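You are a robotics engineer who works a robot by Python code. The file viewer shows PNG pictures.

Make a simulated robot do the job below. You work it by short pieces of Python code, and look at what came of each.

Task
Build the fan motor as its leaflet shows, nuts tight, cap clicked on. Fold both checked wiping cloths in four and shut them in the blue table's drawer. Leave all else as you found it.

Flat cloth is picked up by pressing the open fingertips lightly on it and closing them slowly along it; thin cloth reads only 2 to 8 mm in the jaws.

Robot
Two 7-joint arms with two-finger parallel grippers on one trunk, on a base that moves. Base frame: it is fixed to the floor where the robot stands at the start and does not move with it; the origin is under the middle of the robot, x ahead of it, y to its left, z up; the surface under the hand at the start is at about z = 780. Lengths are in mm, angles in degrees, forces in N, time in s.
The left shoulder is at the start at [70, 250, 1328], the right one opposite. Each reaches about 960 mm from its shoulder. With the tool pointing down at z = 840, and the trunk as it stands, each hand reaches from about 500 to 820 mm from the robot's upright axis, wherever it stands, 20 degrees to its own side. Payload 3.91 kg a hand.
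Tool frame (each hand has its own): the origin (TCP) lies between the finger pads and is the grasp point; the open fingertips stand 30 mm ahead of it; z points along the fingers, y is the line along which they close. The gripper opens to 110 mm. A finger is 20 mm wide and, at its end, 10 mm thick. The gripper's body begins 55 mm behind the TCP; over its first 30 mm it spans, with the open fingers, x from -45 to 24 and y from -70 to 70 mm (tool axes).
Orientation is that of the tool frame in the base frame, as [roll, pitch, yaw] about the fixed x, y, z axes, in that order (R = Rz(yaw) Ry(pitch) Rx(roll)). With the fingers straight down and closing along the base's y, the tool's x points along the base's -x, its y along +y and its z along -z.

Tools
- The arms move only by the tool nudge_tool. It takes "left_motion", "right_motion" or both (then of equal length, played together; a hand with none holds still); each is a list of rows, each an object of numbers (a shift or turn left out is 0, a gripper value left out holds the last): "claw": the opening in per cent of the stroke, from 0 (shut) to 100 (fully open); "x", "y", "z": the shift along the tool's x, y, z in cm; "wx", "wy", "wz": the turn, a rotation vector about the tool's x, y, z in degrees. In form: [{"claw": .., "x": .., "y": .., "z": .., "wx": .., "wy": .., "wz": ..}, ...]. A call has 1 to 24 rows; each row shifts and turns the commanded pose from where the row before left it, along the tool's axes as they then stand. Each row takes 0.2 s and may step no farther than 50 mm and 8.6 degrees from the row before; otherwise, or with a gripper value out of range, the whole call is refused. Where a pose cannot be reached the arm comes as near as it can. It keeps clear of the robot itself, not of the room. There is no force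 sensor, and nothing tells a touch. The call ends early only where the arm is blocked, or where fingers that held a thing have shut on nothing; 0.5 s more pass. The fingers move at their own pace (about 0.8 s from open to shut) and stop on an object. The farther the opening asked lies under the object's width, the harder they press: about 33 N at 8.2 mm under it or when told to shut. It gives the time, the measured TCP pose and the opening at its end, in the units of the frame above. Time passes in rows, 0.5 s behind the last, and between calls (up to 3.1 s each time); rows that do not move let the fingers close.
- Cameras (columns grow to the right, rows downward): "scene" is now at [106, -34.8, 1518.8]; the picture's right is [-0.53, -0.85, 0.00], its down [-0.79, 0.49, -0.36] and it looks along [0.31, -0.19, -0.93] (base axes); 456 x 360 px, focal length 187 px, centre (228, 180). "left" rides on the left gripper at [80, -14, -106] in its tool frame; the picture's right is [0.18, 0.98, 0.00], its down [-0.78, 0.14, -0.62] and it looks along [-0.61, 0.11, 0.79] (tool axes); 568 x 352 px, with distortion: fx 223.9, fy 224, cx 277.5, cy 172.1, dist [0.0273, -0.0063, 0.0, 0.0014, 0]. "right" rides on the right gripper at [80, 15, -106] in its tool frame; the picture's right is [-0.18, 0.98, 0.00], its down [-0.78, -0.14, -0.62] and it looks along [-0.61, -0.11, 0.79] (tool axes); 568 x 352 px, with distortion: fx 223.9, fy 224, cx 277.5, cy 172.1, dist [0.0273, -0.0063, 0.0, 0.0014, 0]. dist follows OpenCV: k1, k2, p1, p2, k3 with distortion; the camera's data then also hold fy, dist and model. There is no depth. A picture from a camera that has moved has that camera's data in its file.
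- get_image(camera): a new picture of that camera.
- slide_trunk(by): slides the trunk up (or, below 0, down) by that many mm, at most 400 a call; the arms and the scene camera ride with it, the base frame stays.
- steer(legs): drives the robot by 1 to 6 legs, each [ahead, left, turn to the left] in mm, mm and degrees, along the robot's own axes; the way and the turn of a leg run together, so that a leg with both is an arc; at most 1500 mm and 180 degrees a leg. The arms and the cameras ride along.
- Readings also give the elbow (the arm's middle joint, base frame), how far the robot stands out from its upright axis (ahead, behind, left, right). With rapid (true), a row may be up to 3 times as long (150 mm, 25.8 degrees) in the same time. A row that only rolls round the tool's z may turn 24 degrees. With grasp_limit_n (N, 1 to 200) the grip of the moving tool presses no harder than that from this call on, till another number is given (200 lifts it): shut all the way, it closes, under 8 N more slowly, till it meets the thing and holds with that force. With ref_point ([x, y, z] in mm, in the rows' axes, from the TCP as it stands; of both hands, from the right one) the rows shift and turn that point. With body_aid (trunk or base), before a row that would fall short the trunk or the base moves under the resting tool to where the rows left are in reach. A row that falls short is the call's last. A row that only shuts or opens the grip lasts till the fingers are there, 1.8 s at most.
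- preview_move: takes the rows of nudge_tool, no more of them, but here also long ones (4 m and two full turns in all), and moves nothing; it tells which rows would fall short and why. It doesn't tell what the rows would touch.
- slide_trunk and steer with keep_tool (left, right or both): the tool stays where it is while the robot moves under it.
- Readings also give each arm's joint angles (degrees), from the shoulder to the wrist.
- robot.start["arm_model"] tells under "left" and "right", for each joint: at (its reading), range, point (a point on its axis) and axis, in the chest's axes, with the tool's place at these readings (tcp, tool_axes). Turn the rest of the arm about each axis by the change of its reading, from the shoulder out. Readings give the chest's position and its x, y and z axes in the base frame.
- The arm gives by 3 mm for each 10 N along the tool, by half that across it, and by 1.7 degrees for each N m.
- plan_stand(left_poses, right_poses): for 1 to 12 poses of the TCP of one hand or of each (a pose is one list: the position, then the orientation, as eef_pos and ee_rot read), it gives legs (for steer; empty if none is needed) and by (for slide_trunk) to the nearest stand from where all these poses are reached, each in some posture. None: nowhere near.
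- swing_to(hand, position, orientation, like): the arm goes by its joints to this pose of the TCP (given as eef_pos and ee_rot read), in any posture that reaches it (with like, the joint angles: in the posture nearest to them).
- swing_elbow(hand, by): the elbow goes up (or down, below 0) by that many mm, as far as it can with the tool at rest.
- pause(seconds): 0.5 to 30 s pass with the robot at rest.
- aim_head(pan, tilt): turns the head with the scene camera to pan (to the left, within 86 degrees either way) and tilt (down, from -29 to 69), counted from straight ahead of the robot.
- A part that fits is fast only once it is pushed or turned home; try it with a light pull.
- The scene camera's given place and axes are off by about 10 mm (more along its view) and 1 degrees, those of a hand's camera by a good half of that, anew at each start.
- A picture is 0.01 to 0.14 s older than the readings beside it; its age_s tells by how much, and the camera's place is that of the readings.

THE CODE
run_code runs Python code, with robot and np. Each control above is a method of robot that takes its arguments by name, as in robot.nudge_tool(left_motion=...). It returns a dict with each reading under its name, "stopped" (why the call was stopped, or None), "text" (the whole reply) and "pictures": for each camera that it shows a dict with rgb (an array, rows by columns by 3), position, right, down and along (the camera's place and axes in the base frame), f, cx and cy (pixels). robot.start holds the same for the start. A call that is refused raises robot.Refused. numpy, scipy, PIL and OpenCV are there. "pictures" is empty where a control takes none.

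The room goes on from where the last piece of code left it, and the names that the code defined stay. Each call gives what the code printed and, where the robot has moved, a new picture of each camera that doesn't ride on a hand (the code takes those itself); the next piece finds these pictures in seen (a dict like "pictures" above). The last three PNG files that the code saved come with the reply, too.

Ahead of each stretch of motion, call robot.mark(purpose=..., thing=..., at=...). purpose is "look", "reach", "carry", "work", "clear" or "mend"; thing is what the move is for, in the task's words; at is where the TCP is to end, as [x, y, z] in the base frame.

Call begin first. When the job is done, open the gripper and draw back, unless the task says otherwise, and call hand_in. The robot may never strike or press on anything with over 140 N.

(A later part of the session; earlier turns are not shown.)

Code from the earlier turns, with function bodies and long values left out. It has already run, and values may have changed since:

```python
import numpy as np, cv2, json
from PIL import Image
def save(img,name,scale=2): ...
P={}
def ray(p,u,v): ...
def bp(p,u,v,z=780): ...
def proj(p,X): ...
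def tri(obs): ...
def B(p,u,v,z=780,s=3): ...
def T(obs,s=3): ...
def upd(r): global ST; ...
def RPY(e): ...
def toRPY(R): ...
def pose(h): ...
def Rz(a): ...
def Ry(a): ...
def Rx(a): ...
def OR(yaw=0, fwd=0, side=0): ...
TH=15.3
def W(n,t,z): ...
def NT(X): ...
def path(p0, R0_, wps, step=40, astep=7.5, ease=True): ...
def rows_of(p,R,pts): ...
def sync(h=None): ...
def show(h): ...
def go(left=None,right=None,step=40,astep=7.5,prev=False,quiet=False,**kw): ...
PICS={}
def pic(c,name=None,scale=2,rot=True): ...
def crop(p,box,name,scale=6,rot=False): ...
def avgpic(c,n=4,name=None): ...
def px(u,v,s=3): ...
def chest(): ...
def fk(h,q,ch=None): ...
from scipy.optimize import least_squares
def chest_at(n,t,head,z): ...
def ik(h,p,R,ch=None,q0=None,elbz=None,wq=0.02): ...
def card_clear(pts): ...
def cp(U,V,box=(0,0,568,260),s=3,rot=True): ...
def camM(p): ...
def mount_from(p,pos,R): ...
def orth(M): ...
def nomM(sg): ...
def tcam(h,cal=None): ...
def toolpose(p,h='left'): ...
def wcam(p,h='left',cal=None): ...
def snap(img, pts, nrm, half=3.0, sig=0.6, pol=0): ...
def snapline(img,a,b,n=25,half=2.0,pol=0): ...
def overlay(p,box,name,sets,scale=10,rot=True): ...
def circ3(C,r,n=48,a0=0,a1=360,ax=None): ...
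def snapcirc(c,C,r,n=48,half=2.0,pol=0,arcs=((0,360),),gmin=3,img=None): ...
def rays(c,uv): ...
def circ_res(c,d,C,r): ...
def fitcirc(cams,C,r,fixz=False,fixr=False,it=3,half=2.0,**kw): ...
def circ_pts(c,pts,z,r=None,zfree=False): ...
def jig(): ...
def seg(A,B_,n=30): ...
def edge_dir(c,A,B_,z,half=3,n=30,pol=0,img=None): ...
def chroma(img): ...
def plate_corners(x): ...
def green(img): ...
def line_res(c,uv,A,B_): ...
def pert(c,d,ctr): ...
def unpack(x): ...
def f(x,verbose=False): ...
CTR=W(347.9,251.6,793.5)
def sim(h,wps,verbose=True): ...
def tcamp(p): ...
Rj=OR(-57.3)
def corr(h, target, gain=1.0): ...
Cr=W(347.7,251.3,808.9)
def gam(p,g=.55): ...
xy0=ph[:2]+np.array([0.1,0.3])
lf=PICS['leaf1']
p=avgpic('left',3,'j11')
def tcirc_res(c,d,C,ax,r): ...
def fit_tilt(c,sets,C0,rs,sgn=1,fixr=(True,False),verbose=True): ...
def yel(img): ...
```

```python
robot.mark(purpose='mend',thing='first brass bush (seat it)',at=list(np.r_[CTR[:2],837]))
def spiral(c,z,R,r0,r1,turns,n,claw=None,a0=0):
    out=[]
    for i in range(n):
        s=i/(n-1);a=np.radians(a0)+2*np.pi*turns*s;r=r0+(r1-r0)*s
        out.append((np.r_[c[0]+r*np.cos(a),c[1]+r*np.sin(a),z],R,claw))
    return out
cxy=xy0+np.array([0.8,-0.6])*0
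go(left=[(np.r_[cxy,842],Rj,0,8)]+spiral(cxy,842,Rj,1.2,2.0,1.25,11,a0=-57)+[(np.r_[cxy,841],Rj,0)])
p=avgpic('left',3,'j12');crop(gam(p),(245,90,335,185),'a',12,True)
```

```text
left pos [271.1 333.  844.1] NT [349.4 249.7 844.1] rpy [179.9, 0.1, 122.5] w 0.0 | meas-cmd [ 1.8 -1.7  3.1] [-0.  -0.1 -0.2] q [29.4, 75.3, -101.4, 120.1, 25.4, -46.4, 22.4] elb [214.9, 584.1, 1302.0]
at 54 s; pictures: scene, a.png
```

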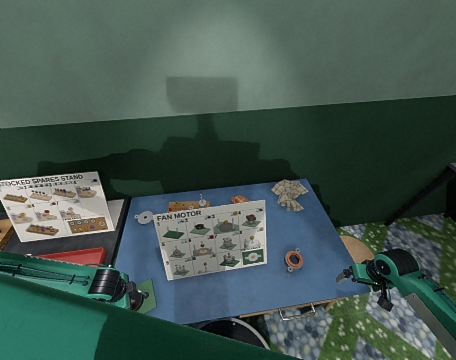

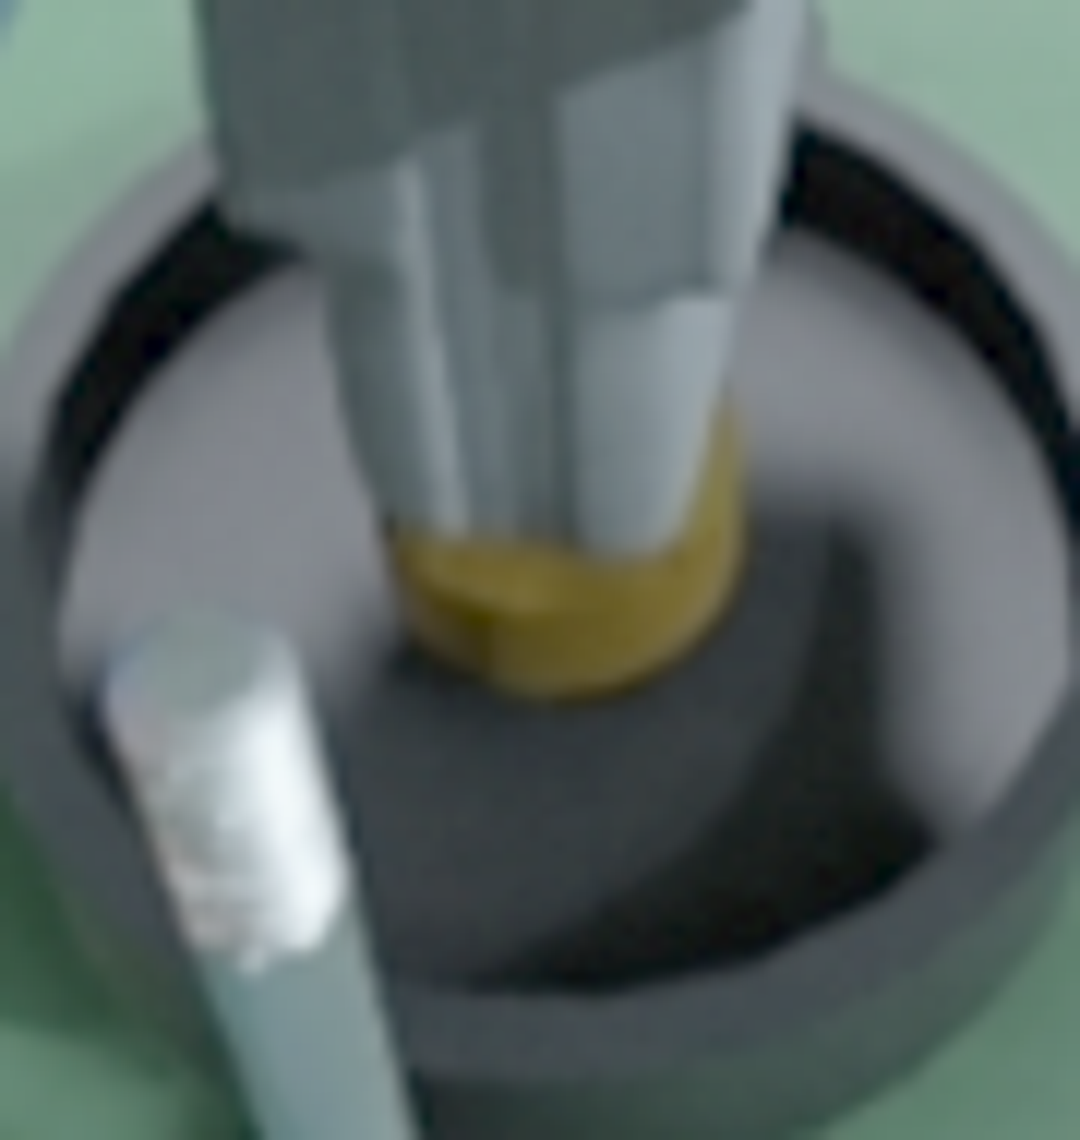

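```python
pb=np.r_[xy0,852]+Rj@np.array([62,0,0])
robot.mark(purpose='look',thing='first brass bush (gap under its flange)',at=list(pb))
go(left=[(np.r_[xy0,852],Rj,0,6),(np.r_[xy0,852],Rj,46)])
p=avgpic('left',4,'j13');crop(gam(p),(245,90,335,185),'a',12,True)
go(left=[(pb,Rj,46,21)])
p=avgpic('left',6,'j14');crop(gam(p),(245,150,335,235),'b',12,True)
```

```text
left pos [269.8 334.4 851.1] NT [348.5 251.4 851.1] rpy [180.0, 0.0, 122.7] w 45.8 | meas-cmd [ 0.5 -0.3 -0.9] [ 0. -0. -0.] q [29.4, 76.3, -101.1, 121.3, 25.8, -46.8, 22.2] elb [212.1, 585.9, 1307.9]
left pos [236.3 387.1 851.3] NT [330.1 311.  851.3] rpy [-179.9, 0.1, 122.7] w 45.8 | meas-cmd [ 0.5  0.2 -0.7] [-0.1  0.  -0. ] q [25.7, 82.5, -102.4, 119.6, 21.6, -38.5, 22.1] elb [188.1, 598.0, 1342.7]
at 56 s; pictures: scene, a.png, b.png
```

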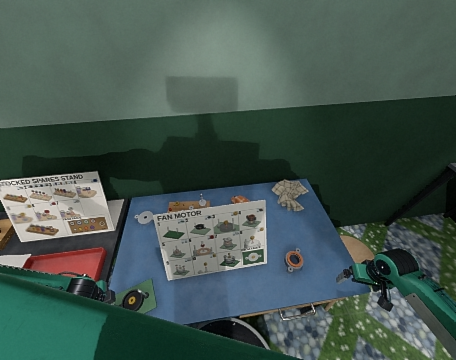

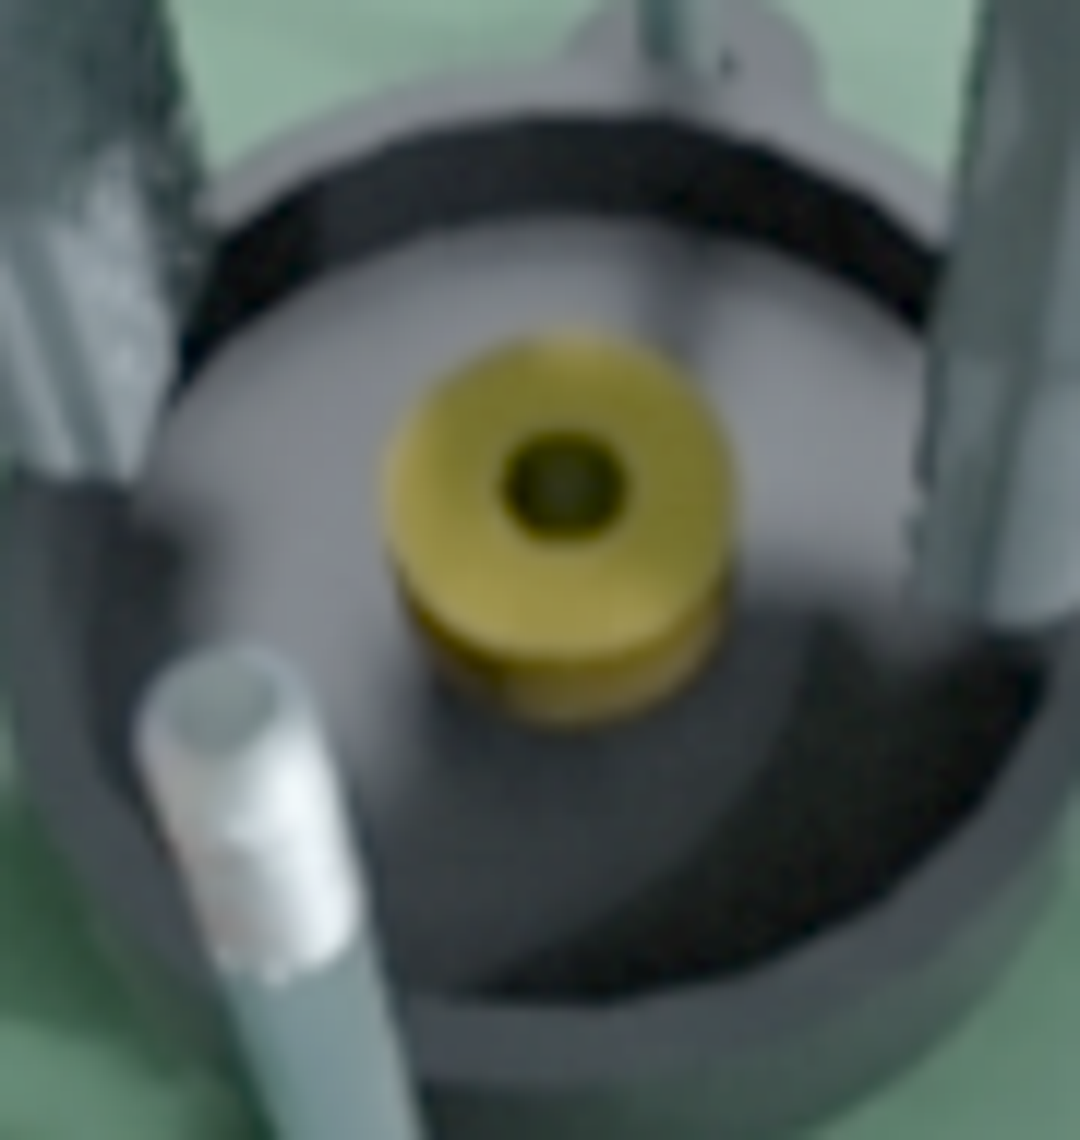

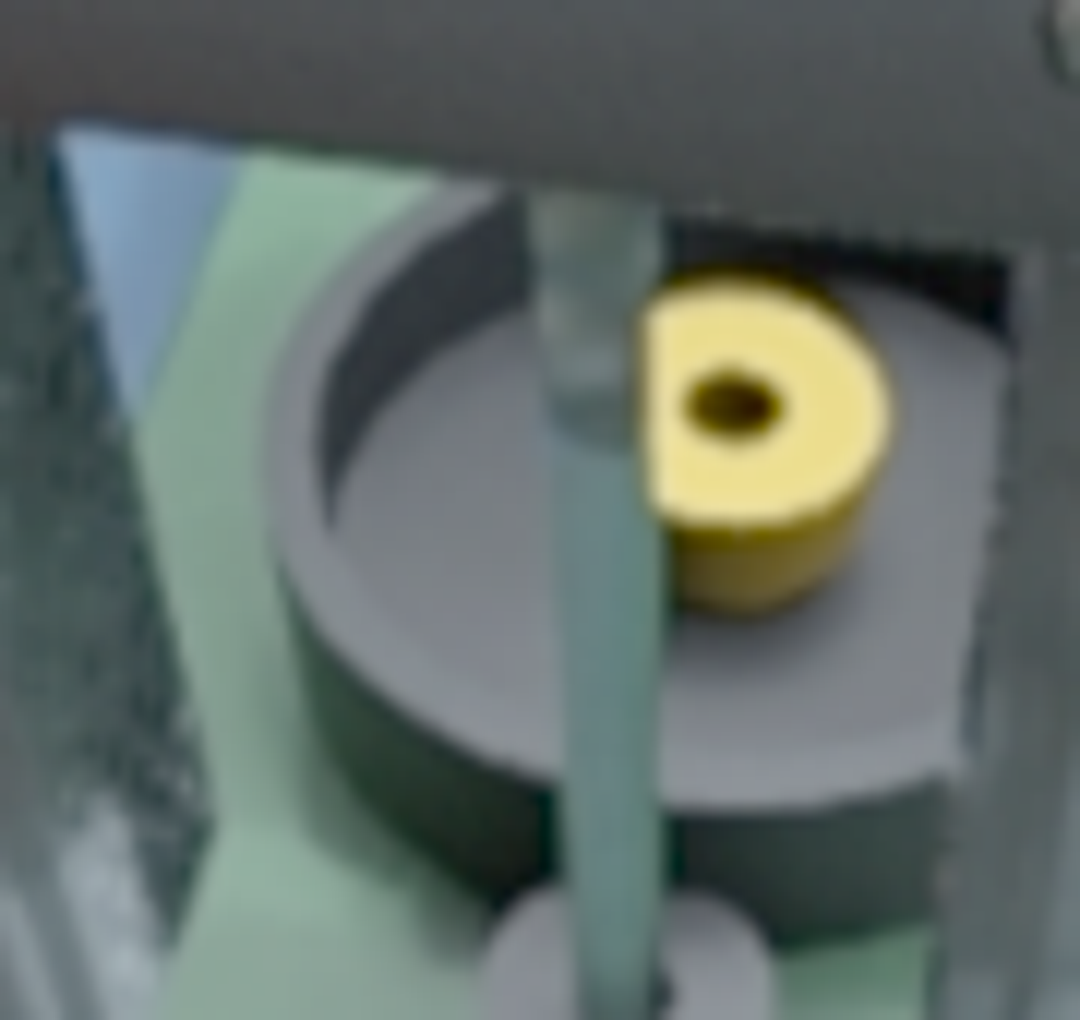

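```python
j13,j14=wcam(PICS['j13']),wcam(PICS['j14']);b13=(245,90,335,185);b14=(245,150,335,235)
X,res=tri([(j13,*cp(565,487,b13,12)),(j14,*cp(733,405,b14,12))]);print(NT(X),res)
C,r,e,E=fitcirc([j13,j14],X,4,half=2);print('hole',NT(C),r,e);Cb=C
C,r,e,E=fitcirc([j13,j14],Cr,32.7,half=2,pol=1,arcs=((-100,40),));print('inner rim',NT(C),r,e)
C,r,e,E=fitcirc([j13,j14],np.r_[Cr[:2],796],32.7,half=2,pol=-1,arcs=((-85,-10),),fixr=True);print('floor',NT(C),r,e)
overlay(gam(PICS['j14']),b14,'a',[proj(j14,circ3(Cb,11.5)),proj(j14,circ3(Cb-[0,0,10],11.5)),proj(j14,circ3(np.r_[Cr[:2],795.5],8.2)),proj(j14,circ3(np.r_[Cr[:2],795.5],32.7,90)),proj(j14,circ3(Cr,37.1,90)),proj(j14,circ3(np.r_[Cr[:2],788.5],37.1,90))],12)
crop(PICS['j14'],(250,175,290,215),'b',26,True)
```

```text
[347.2 251.7 811.8] [array([-0.2, -0.1]), array([0.2, 0. ])]
hole [347.4 251.5 811.4] 4.041963600335791 0.25259298191646684
inner rim [347.8 251.2 809.2] 32.22530189215194 0.10356465063214036
floor [346.9 252.7 797.2] 32.70001793361526 0.2858814085135476
at 56 s; pictures: a.png, b.png
```

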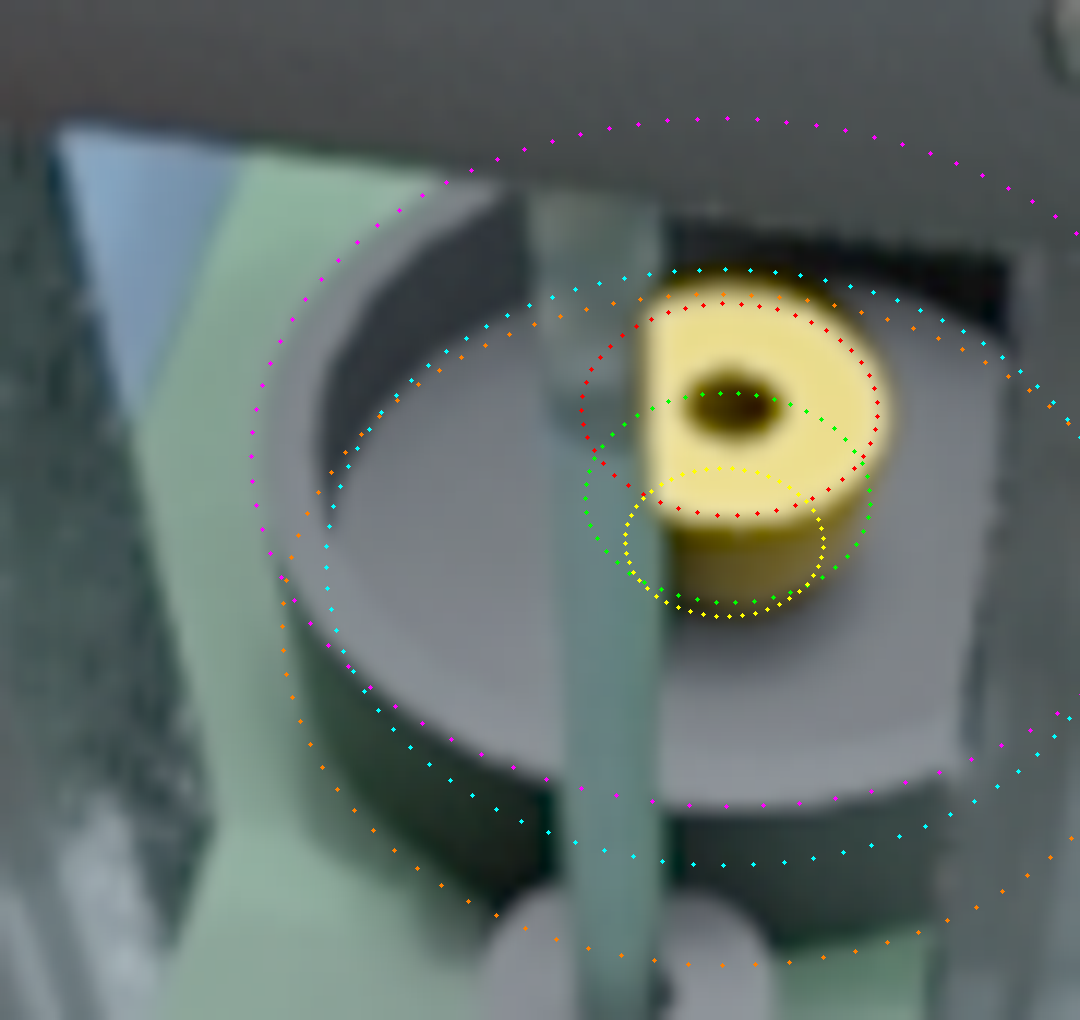

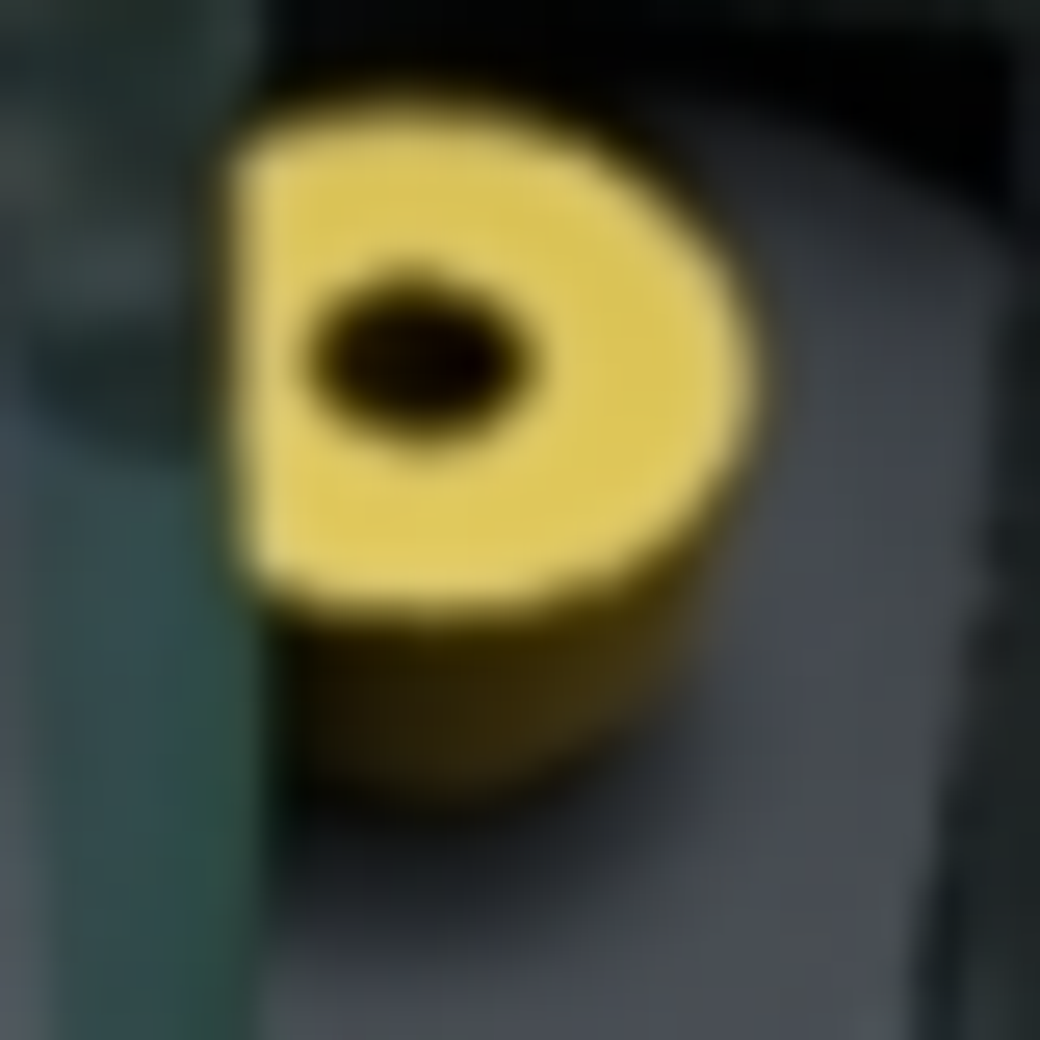

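```python
crop(lf,(150,108,215,175),'a',16,True)
crop(P['left'],(270,145,375,230),'b',12,True)
```

```text
at 56 s; pictures: a.png, b.png
```

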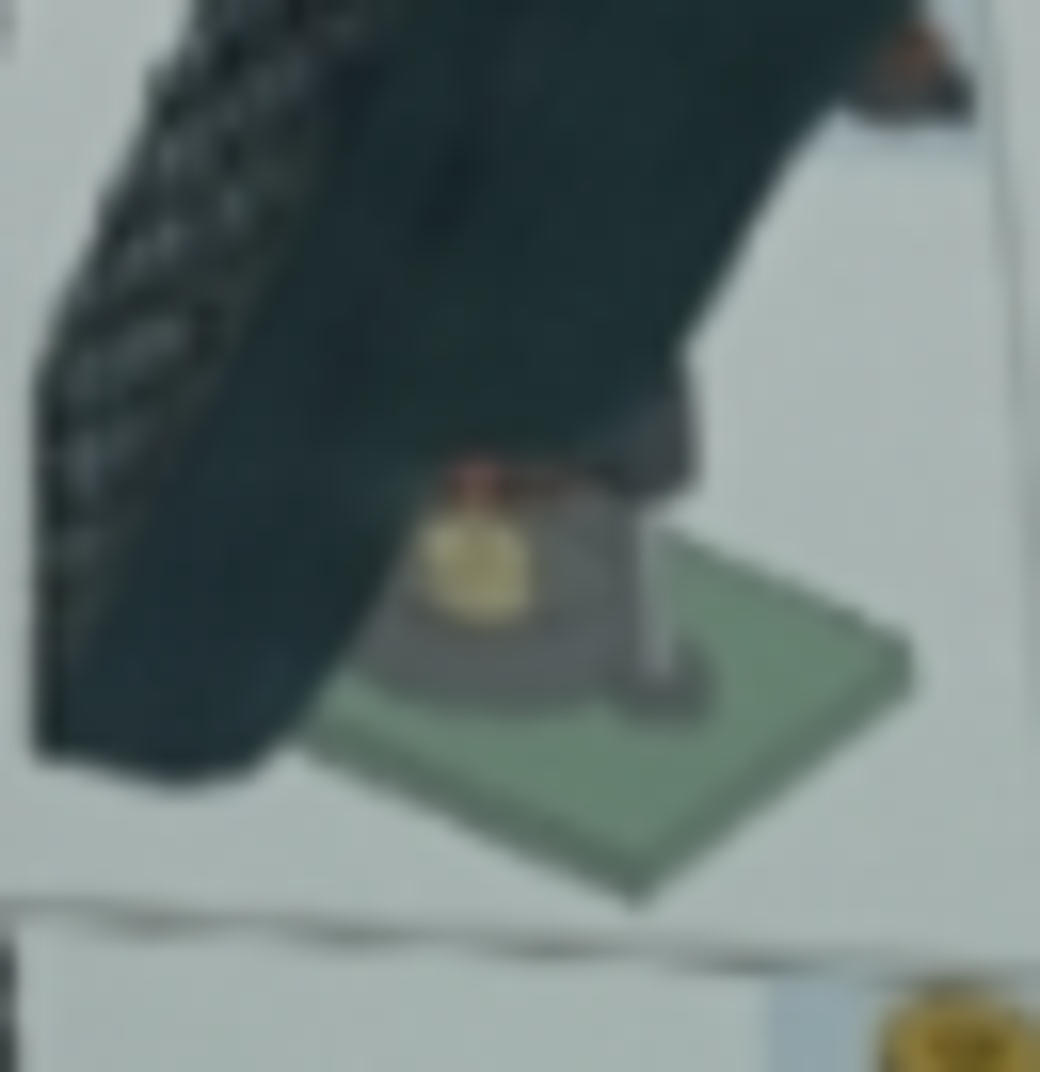

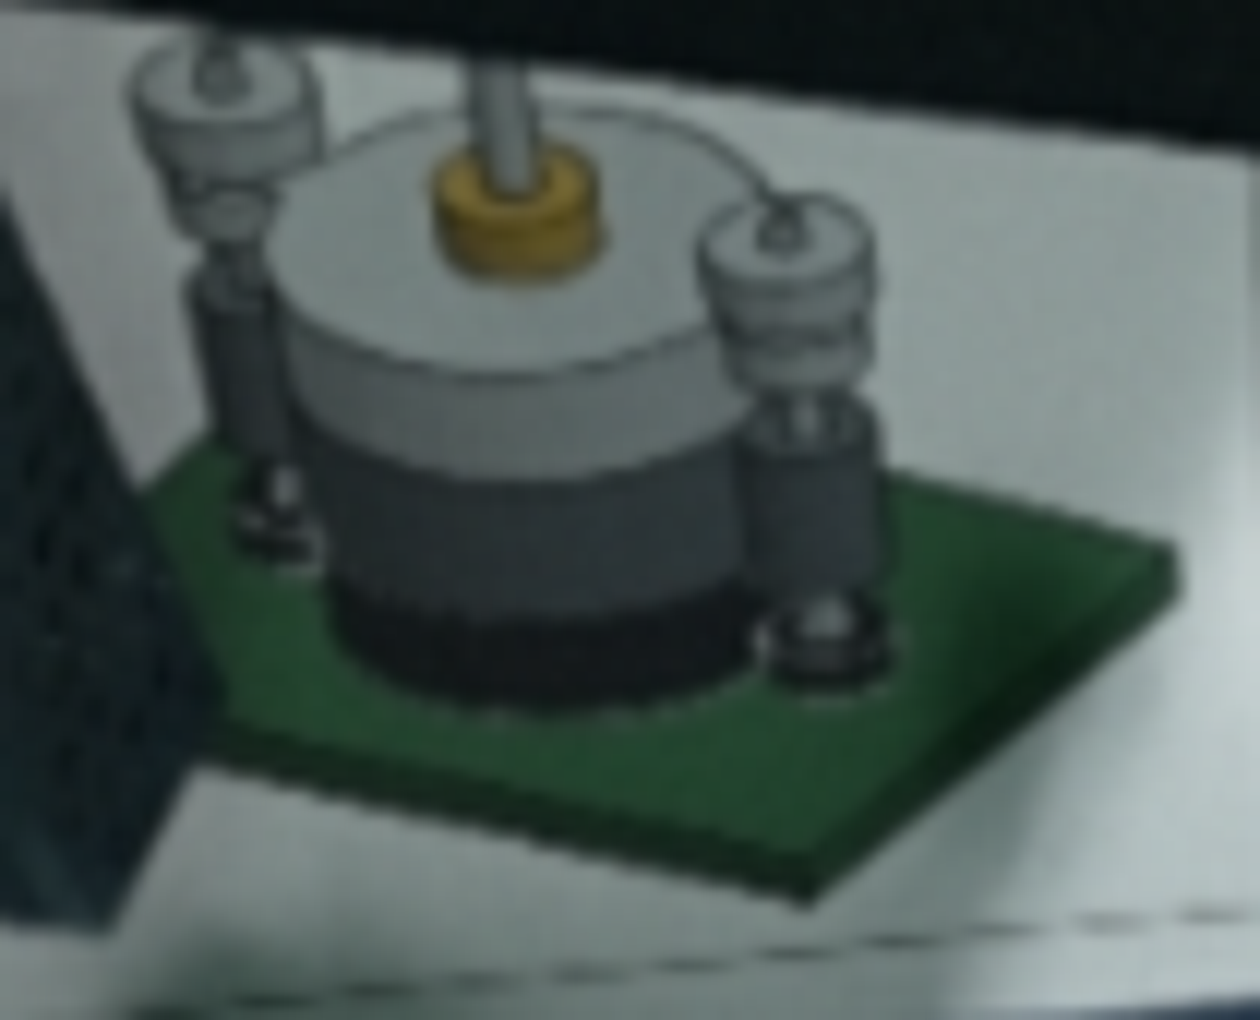

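```python
robot.mark(purpose='mend',thing='first brass bush (grip again, light pull)',at=list(np.r_[CTR[:2],835.5]))
xyb=W(347.4,251.6,0)[:2]
go(left=[(np.r_[xyb,851],Rj,34,32),(np.r_[xyb,836],Rj,30,8),(np.r_[xyb,836],Rj,26),(np.r_[xyb,836],Rj,22),(np.r_[xyb,836],Rj,0)])
p=avgpic('left',3,'j15')
go(left=[(np.r_[xyb,840],Rj,0,2)])
p=avgpic('left',3,'j16')
for k in('j15','j16'):
    c=wcam(PICS[k]);pos,R=toolpose(PICS[k])
    C,r,e,E=fitcirc([c],np.r_[xyb,811.5+(pos[2]-835.5)*.5],4.05,fixz=True,half=3,gmin=2);print(k,NT(pos),proj(c,C),R.T@(C-pos),r)
crop(gam(p),b13,'a',12,True)
```

```text
left pos [269.  334.3 834.9] NT [347.7 251.5 834.9] rpy [180.0, 0.1, 122.8] w 22.0 | meas-cmd [ 0.3 -0.1 -1.1] [-0.1 -0.1  0.1] q [30.7, 74.5, -103.8, 118.9, 24.5, -45.5, 23.9] elb [219.1, 581.8, 1298.0]
left pos [268.6 334.3 838.8] NT [347.3 251.6 838.8] rpy [180.0, 0.1, 122.7] w 22.0 | meas-cmd [-0.1 -0.1 -1.2] [-0.1 -0.1 -0. ] q [30.8, 74.9, -103.7, 119.5, 24.6, -45.7, 23.7] elb [218.0, 583.0, 1300.0]
j15 [347.4 251.6 834.7] [[289.49858851 155.89841144]] [-0.23123988  0.19186559 23.61231284] 4.157326785122165
j16 [347.5 251.7 838.4] [[289.49688942 155.88764726]] [-1.41480291  0.51556561 25.47457654] 4.230865298085057
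at 59 s; pictures: scene, a.png
```

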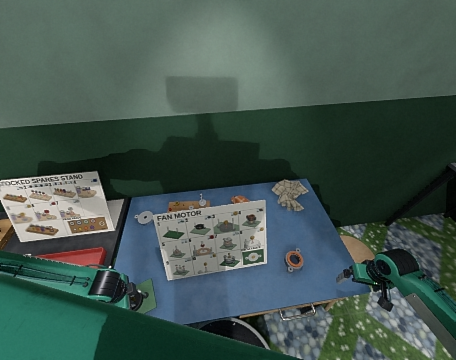

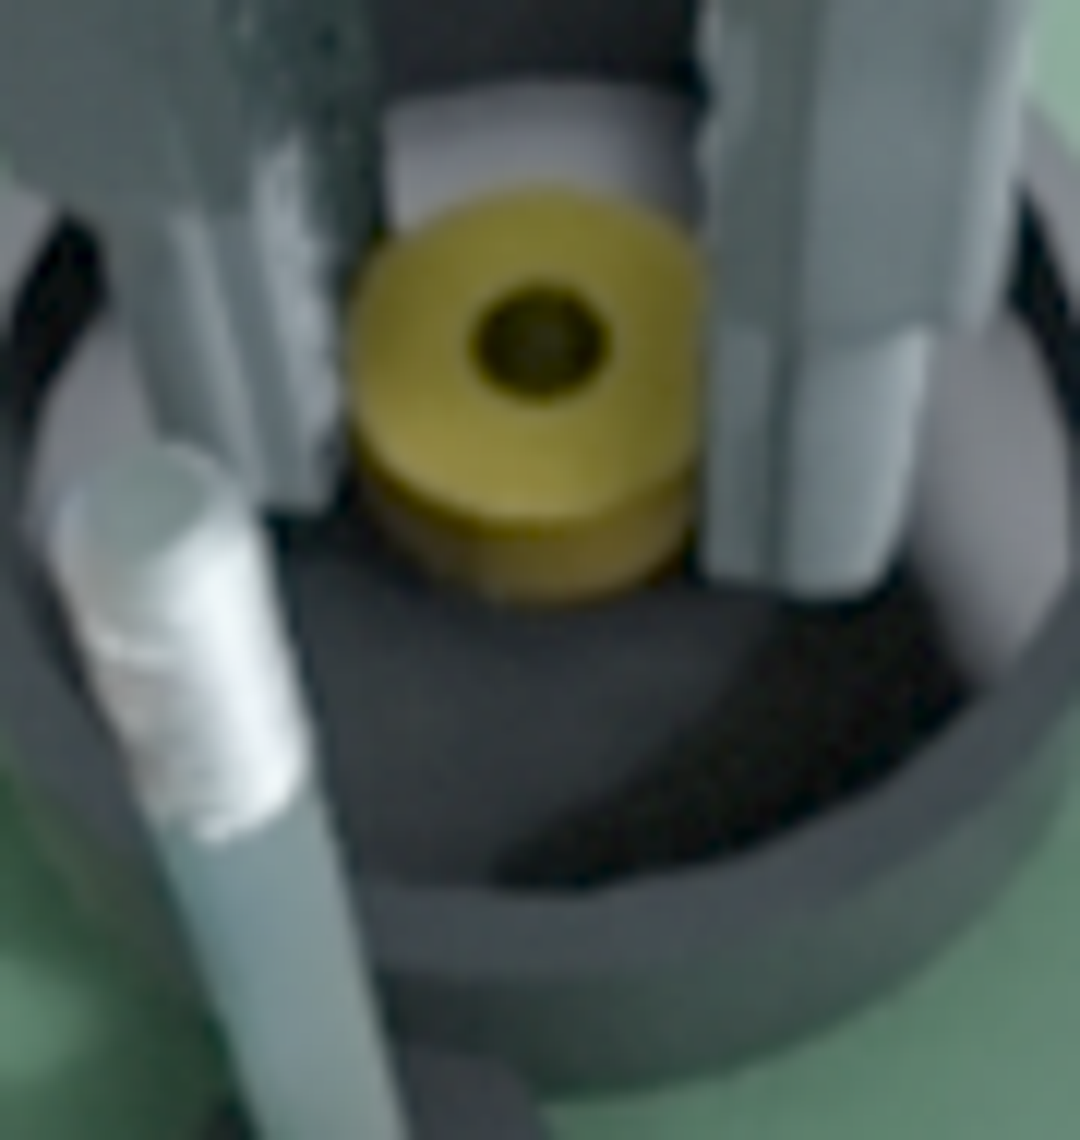

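```python
for k in('j13','j15','j16'):
    c=wcam(PICS[k]);pos,R=toolpose(PICS[k])
    C,r,e,E=fitcirc([c],Cr,32.4,fixz=True,half=4,arcs=((-150,-100),(-75,-40),(0,40)),pol=1);print(k,NT(C),r,e,proj(c,C))
a_=np.hstack([np.array(Image.fromarray(gam(PICS[k])['rgb']).crop((220,40,360,220)).resize((700,900),Image.BICUBIC).rotate(180)) for k in('j15','j16')])
Image.fromarray(a_).save('a.png')
```

```text
j13 [347.9 252.4 808.9] 33.56867646099432 0.4010461723347839 [[288.32169522 141.53301328]]
j15 [347.5 251.5 808.9] 32.88962683227707 0.16214617052182875 [[289.21268985 153.92596971]]
j16 [348.9 249.5 808.9] 33.789263249520495 0.19382493429329986 [[289.22510841 154.05152057]]
at 59 s; pictures: a.png
```

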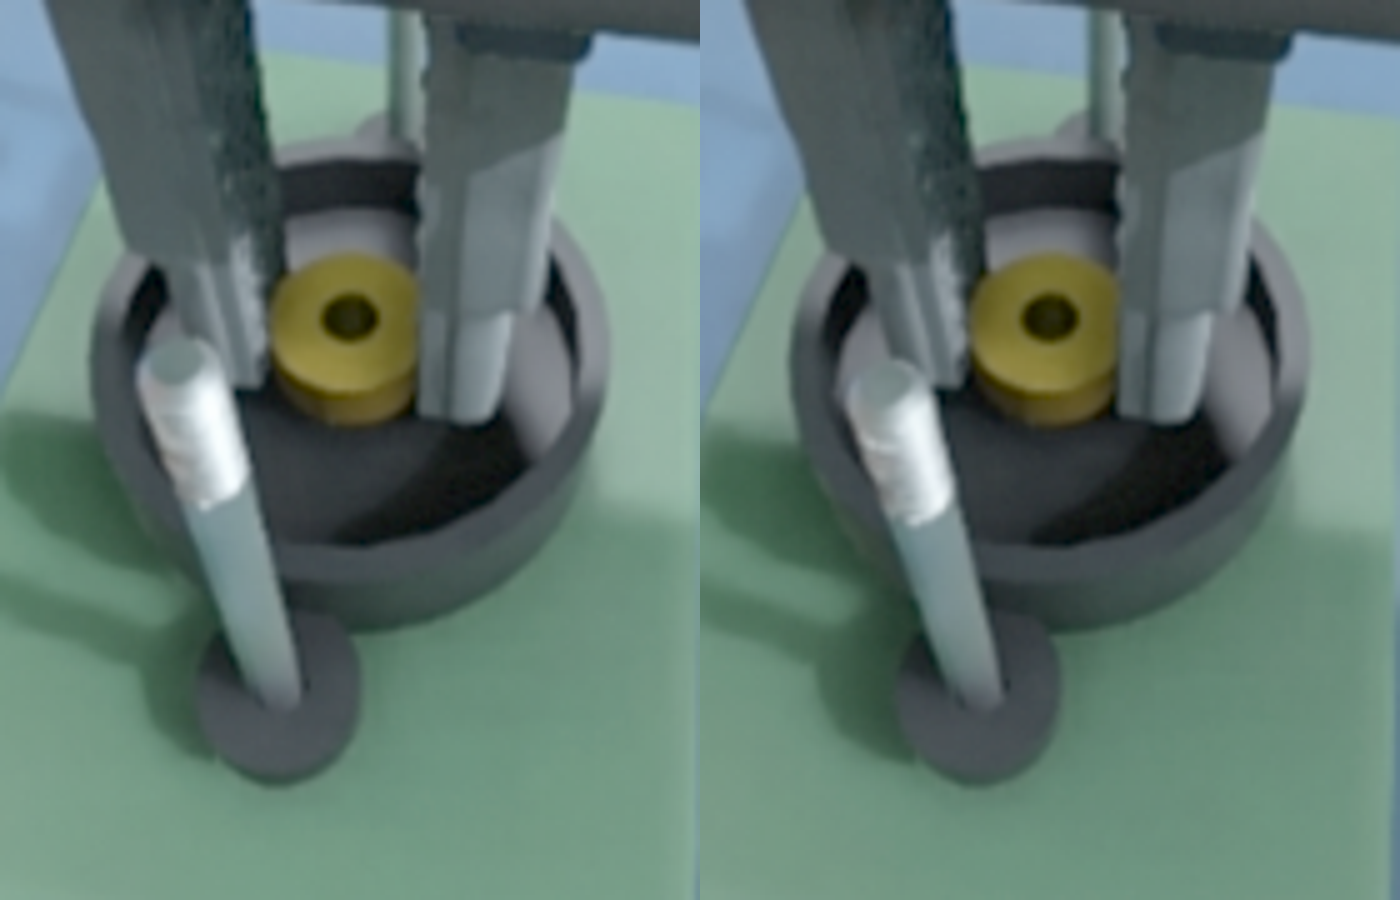

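```python
lw=wcam(PICS['leaf1'])
TLc,_=tri([(lw,*px(1367,683)),(PICS['sc1'],*px(521,572))]);print(NT(TLc))
# card plane from its printed frame: fit pose of a rectangle to line crossings in leaf1
obs={(0,0):px(1362,610),(0,1):px(1418,402),(0,2):px(1495,150),(1,1):px(1147,388),(1,2):px(1200,143),(2,0):px(884,560),(2,1):px(897,371),(2,2):px(918,136),(3,0):px(664,547),(3,1):px(663,357),(3,2):px(664,127),(4,1):px(443,342),(4,2):px(423,118)}
def cardX(x,i,j):
    R=Rz(x[3])@Ry(-x[4]);return x[:3]+R@np.array([-j*x[5],-i*102.,0])
def f(x): return np.concatenate([proj(lw,cardX(x,*k))[0]-v for k,v in obs.items()])
s=least_squares(f,np.r_[W(555,125,1010),TH,60,85]);print(s.x,s.fun.round(1));xc=s.x
def rect(c,i0,i1,j0,j1,ppm=8):
    us=np.arange(i0*102,i1*102,1/ppm);vs=np.arange(j0*xc[5],j1*xc[5],1/ppm);U,V=np.meshgrid(us,vs)
    R=Rz(xc[3])@Ry(-xc[4]);X=xc[:3]+np.stack([-V.ravel(),-U.ravel(),0*U.ravel()],1)@R.T
    q=proj(c,X).reshape(*U.shape,2).astype(np.float32)
    return cv2.remap(c['rgb'],q[...,0],q[...,1],cv2.INTER_CUBIC)
Image.fromarray(rect(lw,2,4,0,1,8)).save('a.png');Image.fromarray(rect(lw,0,2,0,2,7)).save('b.png')
```

```text
[ 574.1  147.4 1043. ]
[ 494.97768851  268.05972456 1015.92788951   16.54175978   59.86750224
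   88.14086127] [-0.7  0.3  1.2  0.2  0.9  0.4  0.2 -0.7 -2.1  0.5 -1.   1.8  0.2 -0.3
 -0.1  0.3  0.8 -0.6  0.7 -0.9 -0.4  0.2  0.6 -1.1 -0.1 -0.4]
at 59 s; pictures: a.png, b.png
```

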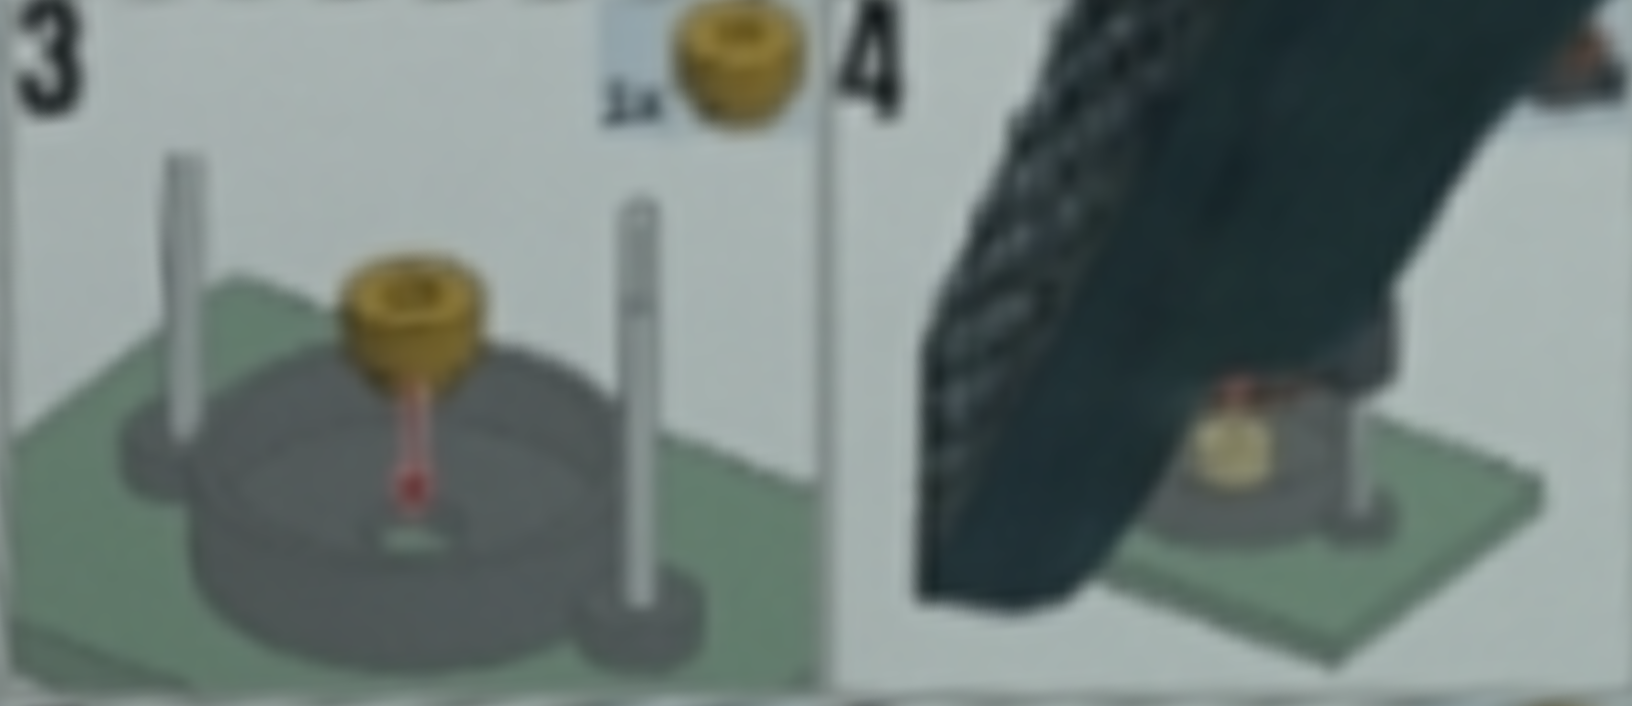

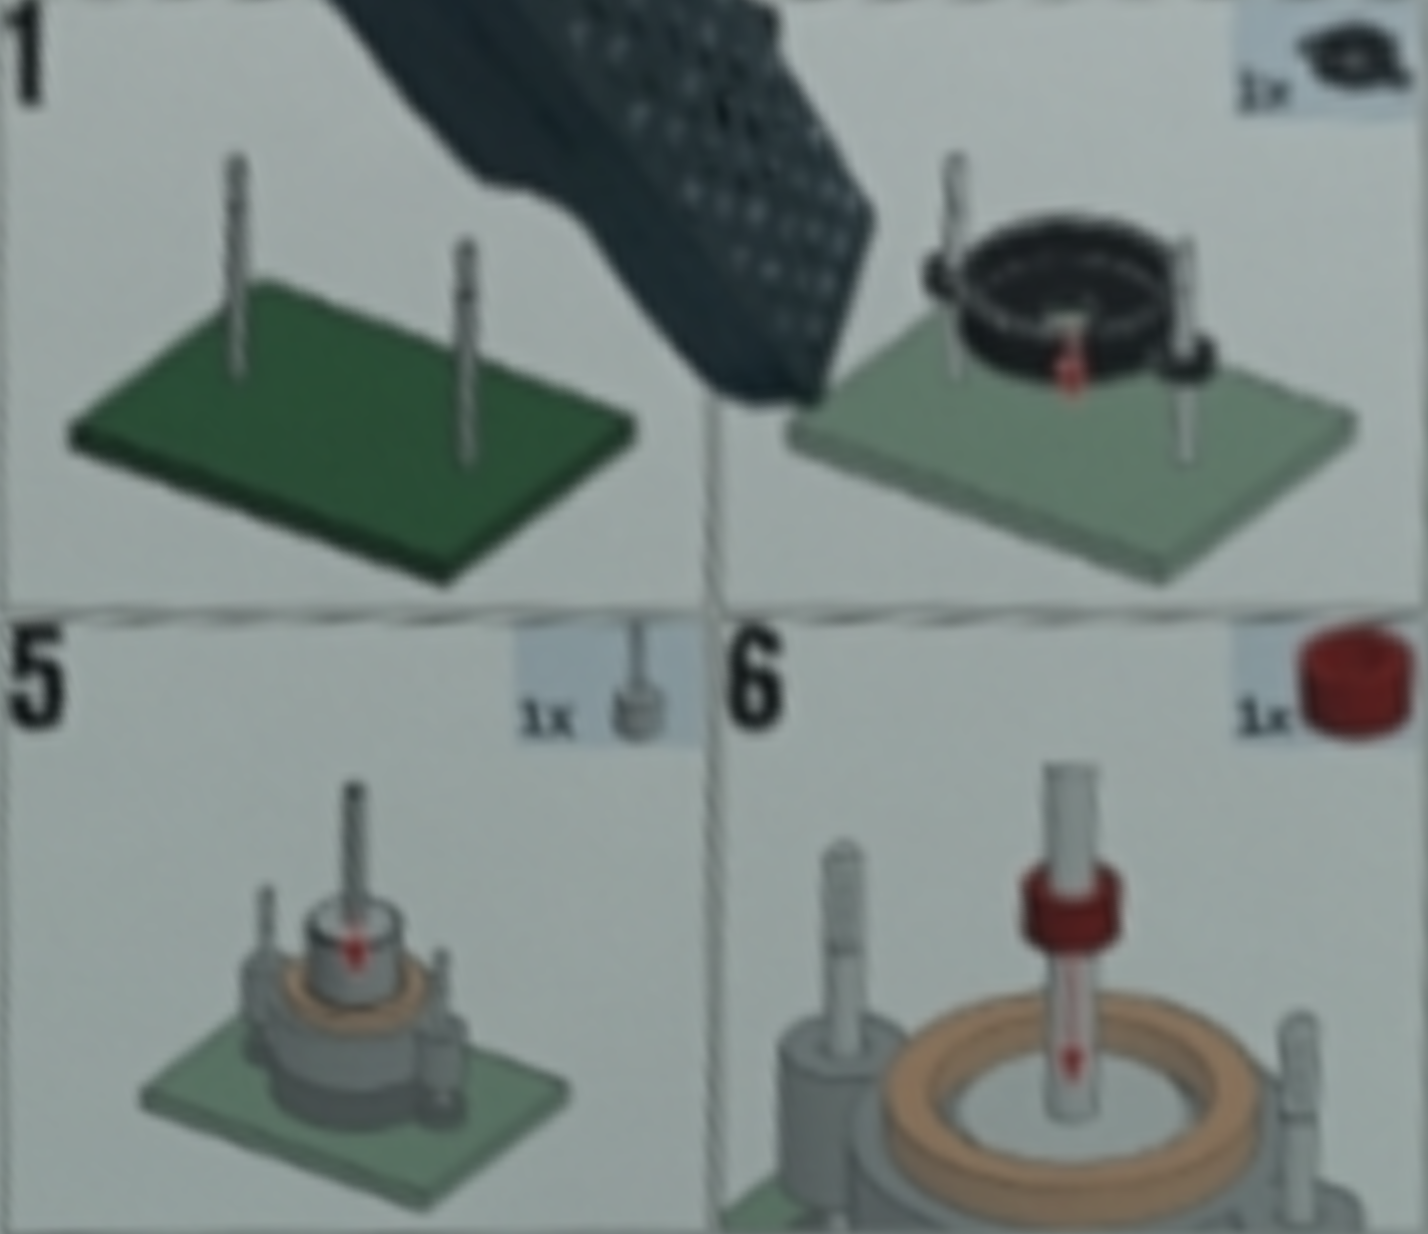

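```python
robot.mark(purpose='work',thing='first brass bush (press home)',at=list(np.r_[CTR[:2],838]))
go(left=[(np.r_[xyb,835],Rj,0,3),(np.r_[xyb,835],Rj,30),(np.r_[xyb,835.5],Rj,30),(np.r_[xyb,850],Rj,30,8),(np.r_[xyb,850],Rj,8),(np.r_[xyb,850],Rj,8),(np.r_[xyb,850],Rj,8),(np.r_[xyb,840],Rj,8,3)])
for z in(829,824,820):
    go(left=[(np.r_[xyb,z],Rj,None,2)])
    if pose('left')[0][2]<841: break
p=avgpic('left',3,'j17');crop(gam(p),b13,'a',12,True)
```

```text
left pos [269.2 333.8 844.4] NT [347.7 250.9 844.4] rpy [179.8, 0.0, 122.8] w 8.0 | meas-cmd [ 0.5 -0.6  4.4] [ 0.1 -0.2  0.1] q [30.8, 75.4, -103.2, 120.2, 24.9, -46.3, 23.4] elb [216.8, 583.7, 1302.9]
left pos [269.1 333.7 844.3] NT [347.6 250.9 844.3] rpy [179.6, -0.1, 122.8] w 8.0 | meas-cmd [ 0.4 -0.7 15.3] [ 0.3 -0.3  0.1] q [30.7, 75.3, -103.0, 120.0, 24.9, -46.3, 23.3] elb [216.8, 583.7, 1302.9]
STOPPED stopped in row 3 (left hand): the arm was blocked; the commanded pose is now the measured one
time: 65.3
left_eef_pos: [271.7, 335.8, 844.2]
left_ee_rot: [179.4, -0.1, 122.8]
left_grip_width: 7.8
left_joint angles: [30.4, 75.7, -102.6, 120.5, 24.6, -46.7, 23.5]
left_elbow: [216.0, 584.0, 1302.9]
right_eef_pos: [409.8, -476.1, 902.3]
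right_ee_rot: [-179.8, -0.3, 175.3]
right_grip_width: 110.0
right_joint angles: [-3.7, 49.1, -18.1, 107.3, 44.3, -85.3, 24.5]
right_elbow: [58.1, -587.0, 1140.0]
left joints allow a turn about the tool's z of: [210.0, -160.0]
trunk travel left (down, up): [-843.0, 97.0]
robot x, y, heading: [32.5, -34.8, -5.1]
stands out: [460.0, 290.0, 710.0, 630.0]
chest 
left pos [271.7 335.8 844.2] NT [350.7 252.2 844.2] rpy [179.4, -0.1, 122.8] w 7.8 | meas-cmd [ 3.   1.4 20.2] [ 0.4 -0.5  0.1] q [30.4, 75.7, -102.6, 120.5, 24.6, -46.7, 23.5] elb [216.0, 584.0, 1302.9]
STOPPED stopped in row 12 (left hand): the arm was blocked; the commanded pose is now the measured one
time: 68.2
left_eef_pos: [272.6, 337.1, 844.3]
left_ee_rot: [178.6, 0.2, 122.9]
left_grip_width: 7.8
left_joint angles: [29.5, 75.8, -101.8, 120.6, 23.2, -46.8, 24.3]
left_elbow: [214.0, 585.0, 1302.8]
right_eef_pos: [409.4, -476.1, 902.4]
right_ee_rot: [-179.8, -0.3, 175.3]
right_grip_width: 110.0
right_joint angles: [-3.7, 49.1, -18.1, 107.3, 44.4, -85.3, 24.5]
right_elbow: [58.1, -587.0, 1140.0]
left joints allow a turn about the tool's z of: [210.0, -160.0]
trunk travel left (down, up): [-844.0, 96.0]
robot x, y, heading: [32.4, -34.9, -5.1]
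stands out: [460.0, 290.0, 710.0, 630.0]
chest p
left pos [272.6 337.1 844.3] NT [351.9 253.2 844.3] rpy [178.6, 0.2, 122.9] w 7.8 | meas-cmd [ 3.9  2.7 24.3] [ 0.6 -1.3  0.2] q [29.5, 75.8, -101.8, 120.6, 23.2, -46.8, 24.3] elb [214.0, 585.0, 1302.8]
at 68 s; pictures: scene, a.png
```

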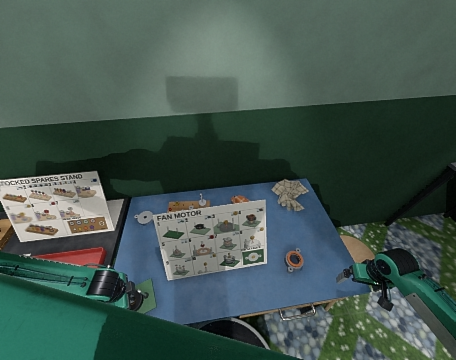

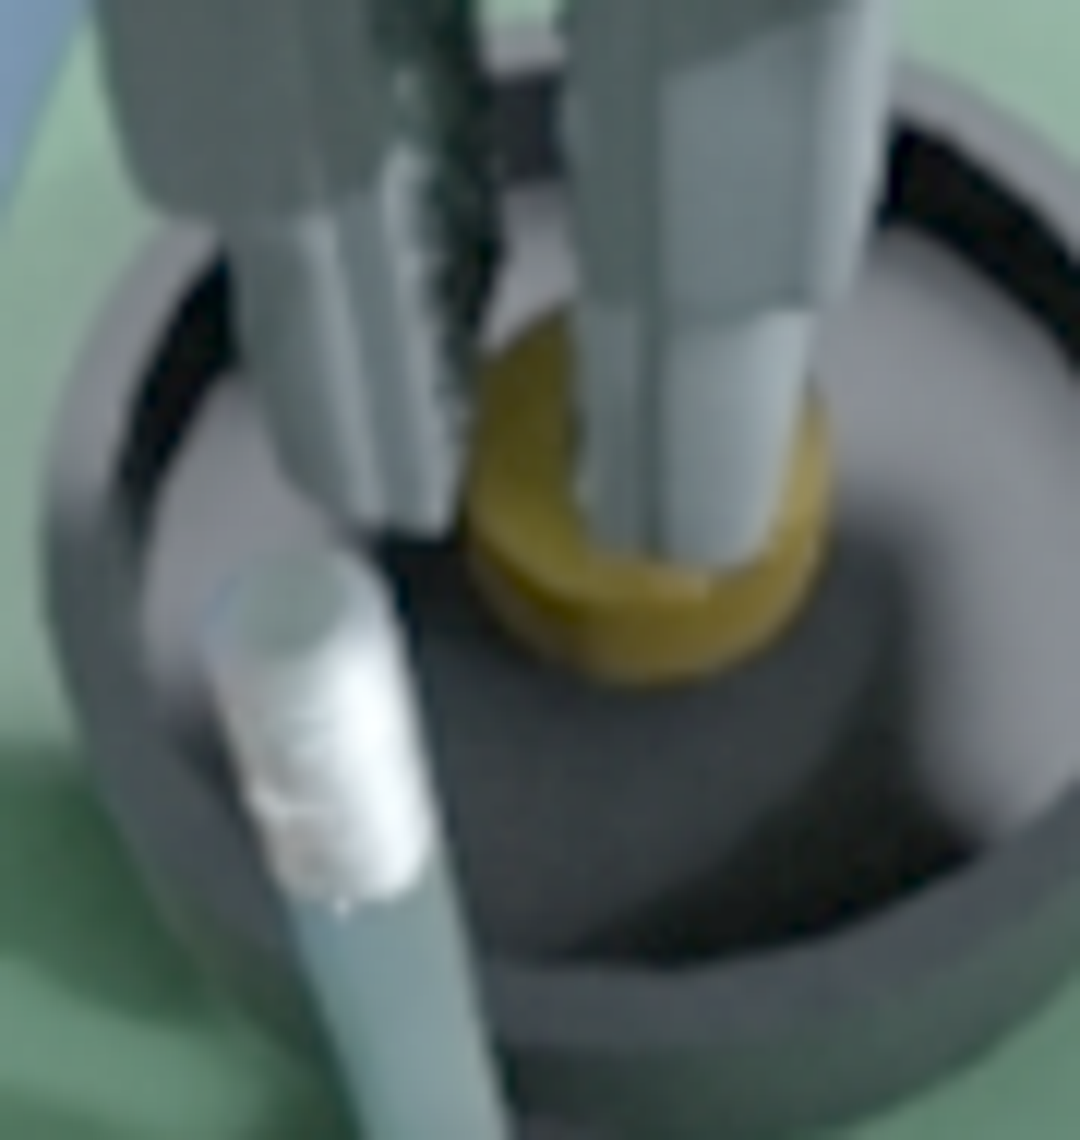

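```python
b,c3,c5,a1=[wcam(PICS[k]) for k in('rb1','rb2','rb5','over1')]
crop(PICS['rb2'],(10,185,110,265),'a',12,True);crop(PICS['rb1'],(35,120,135,200),'b',12,True)
Image.fromarray(rect(lw,1,3,1,2,8)).save('c.png')
```

```text
at 68 s; pictures: a.png, b.png, c.png
```

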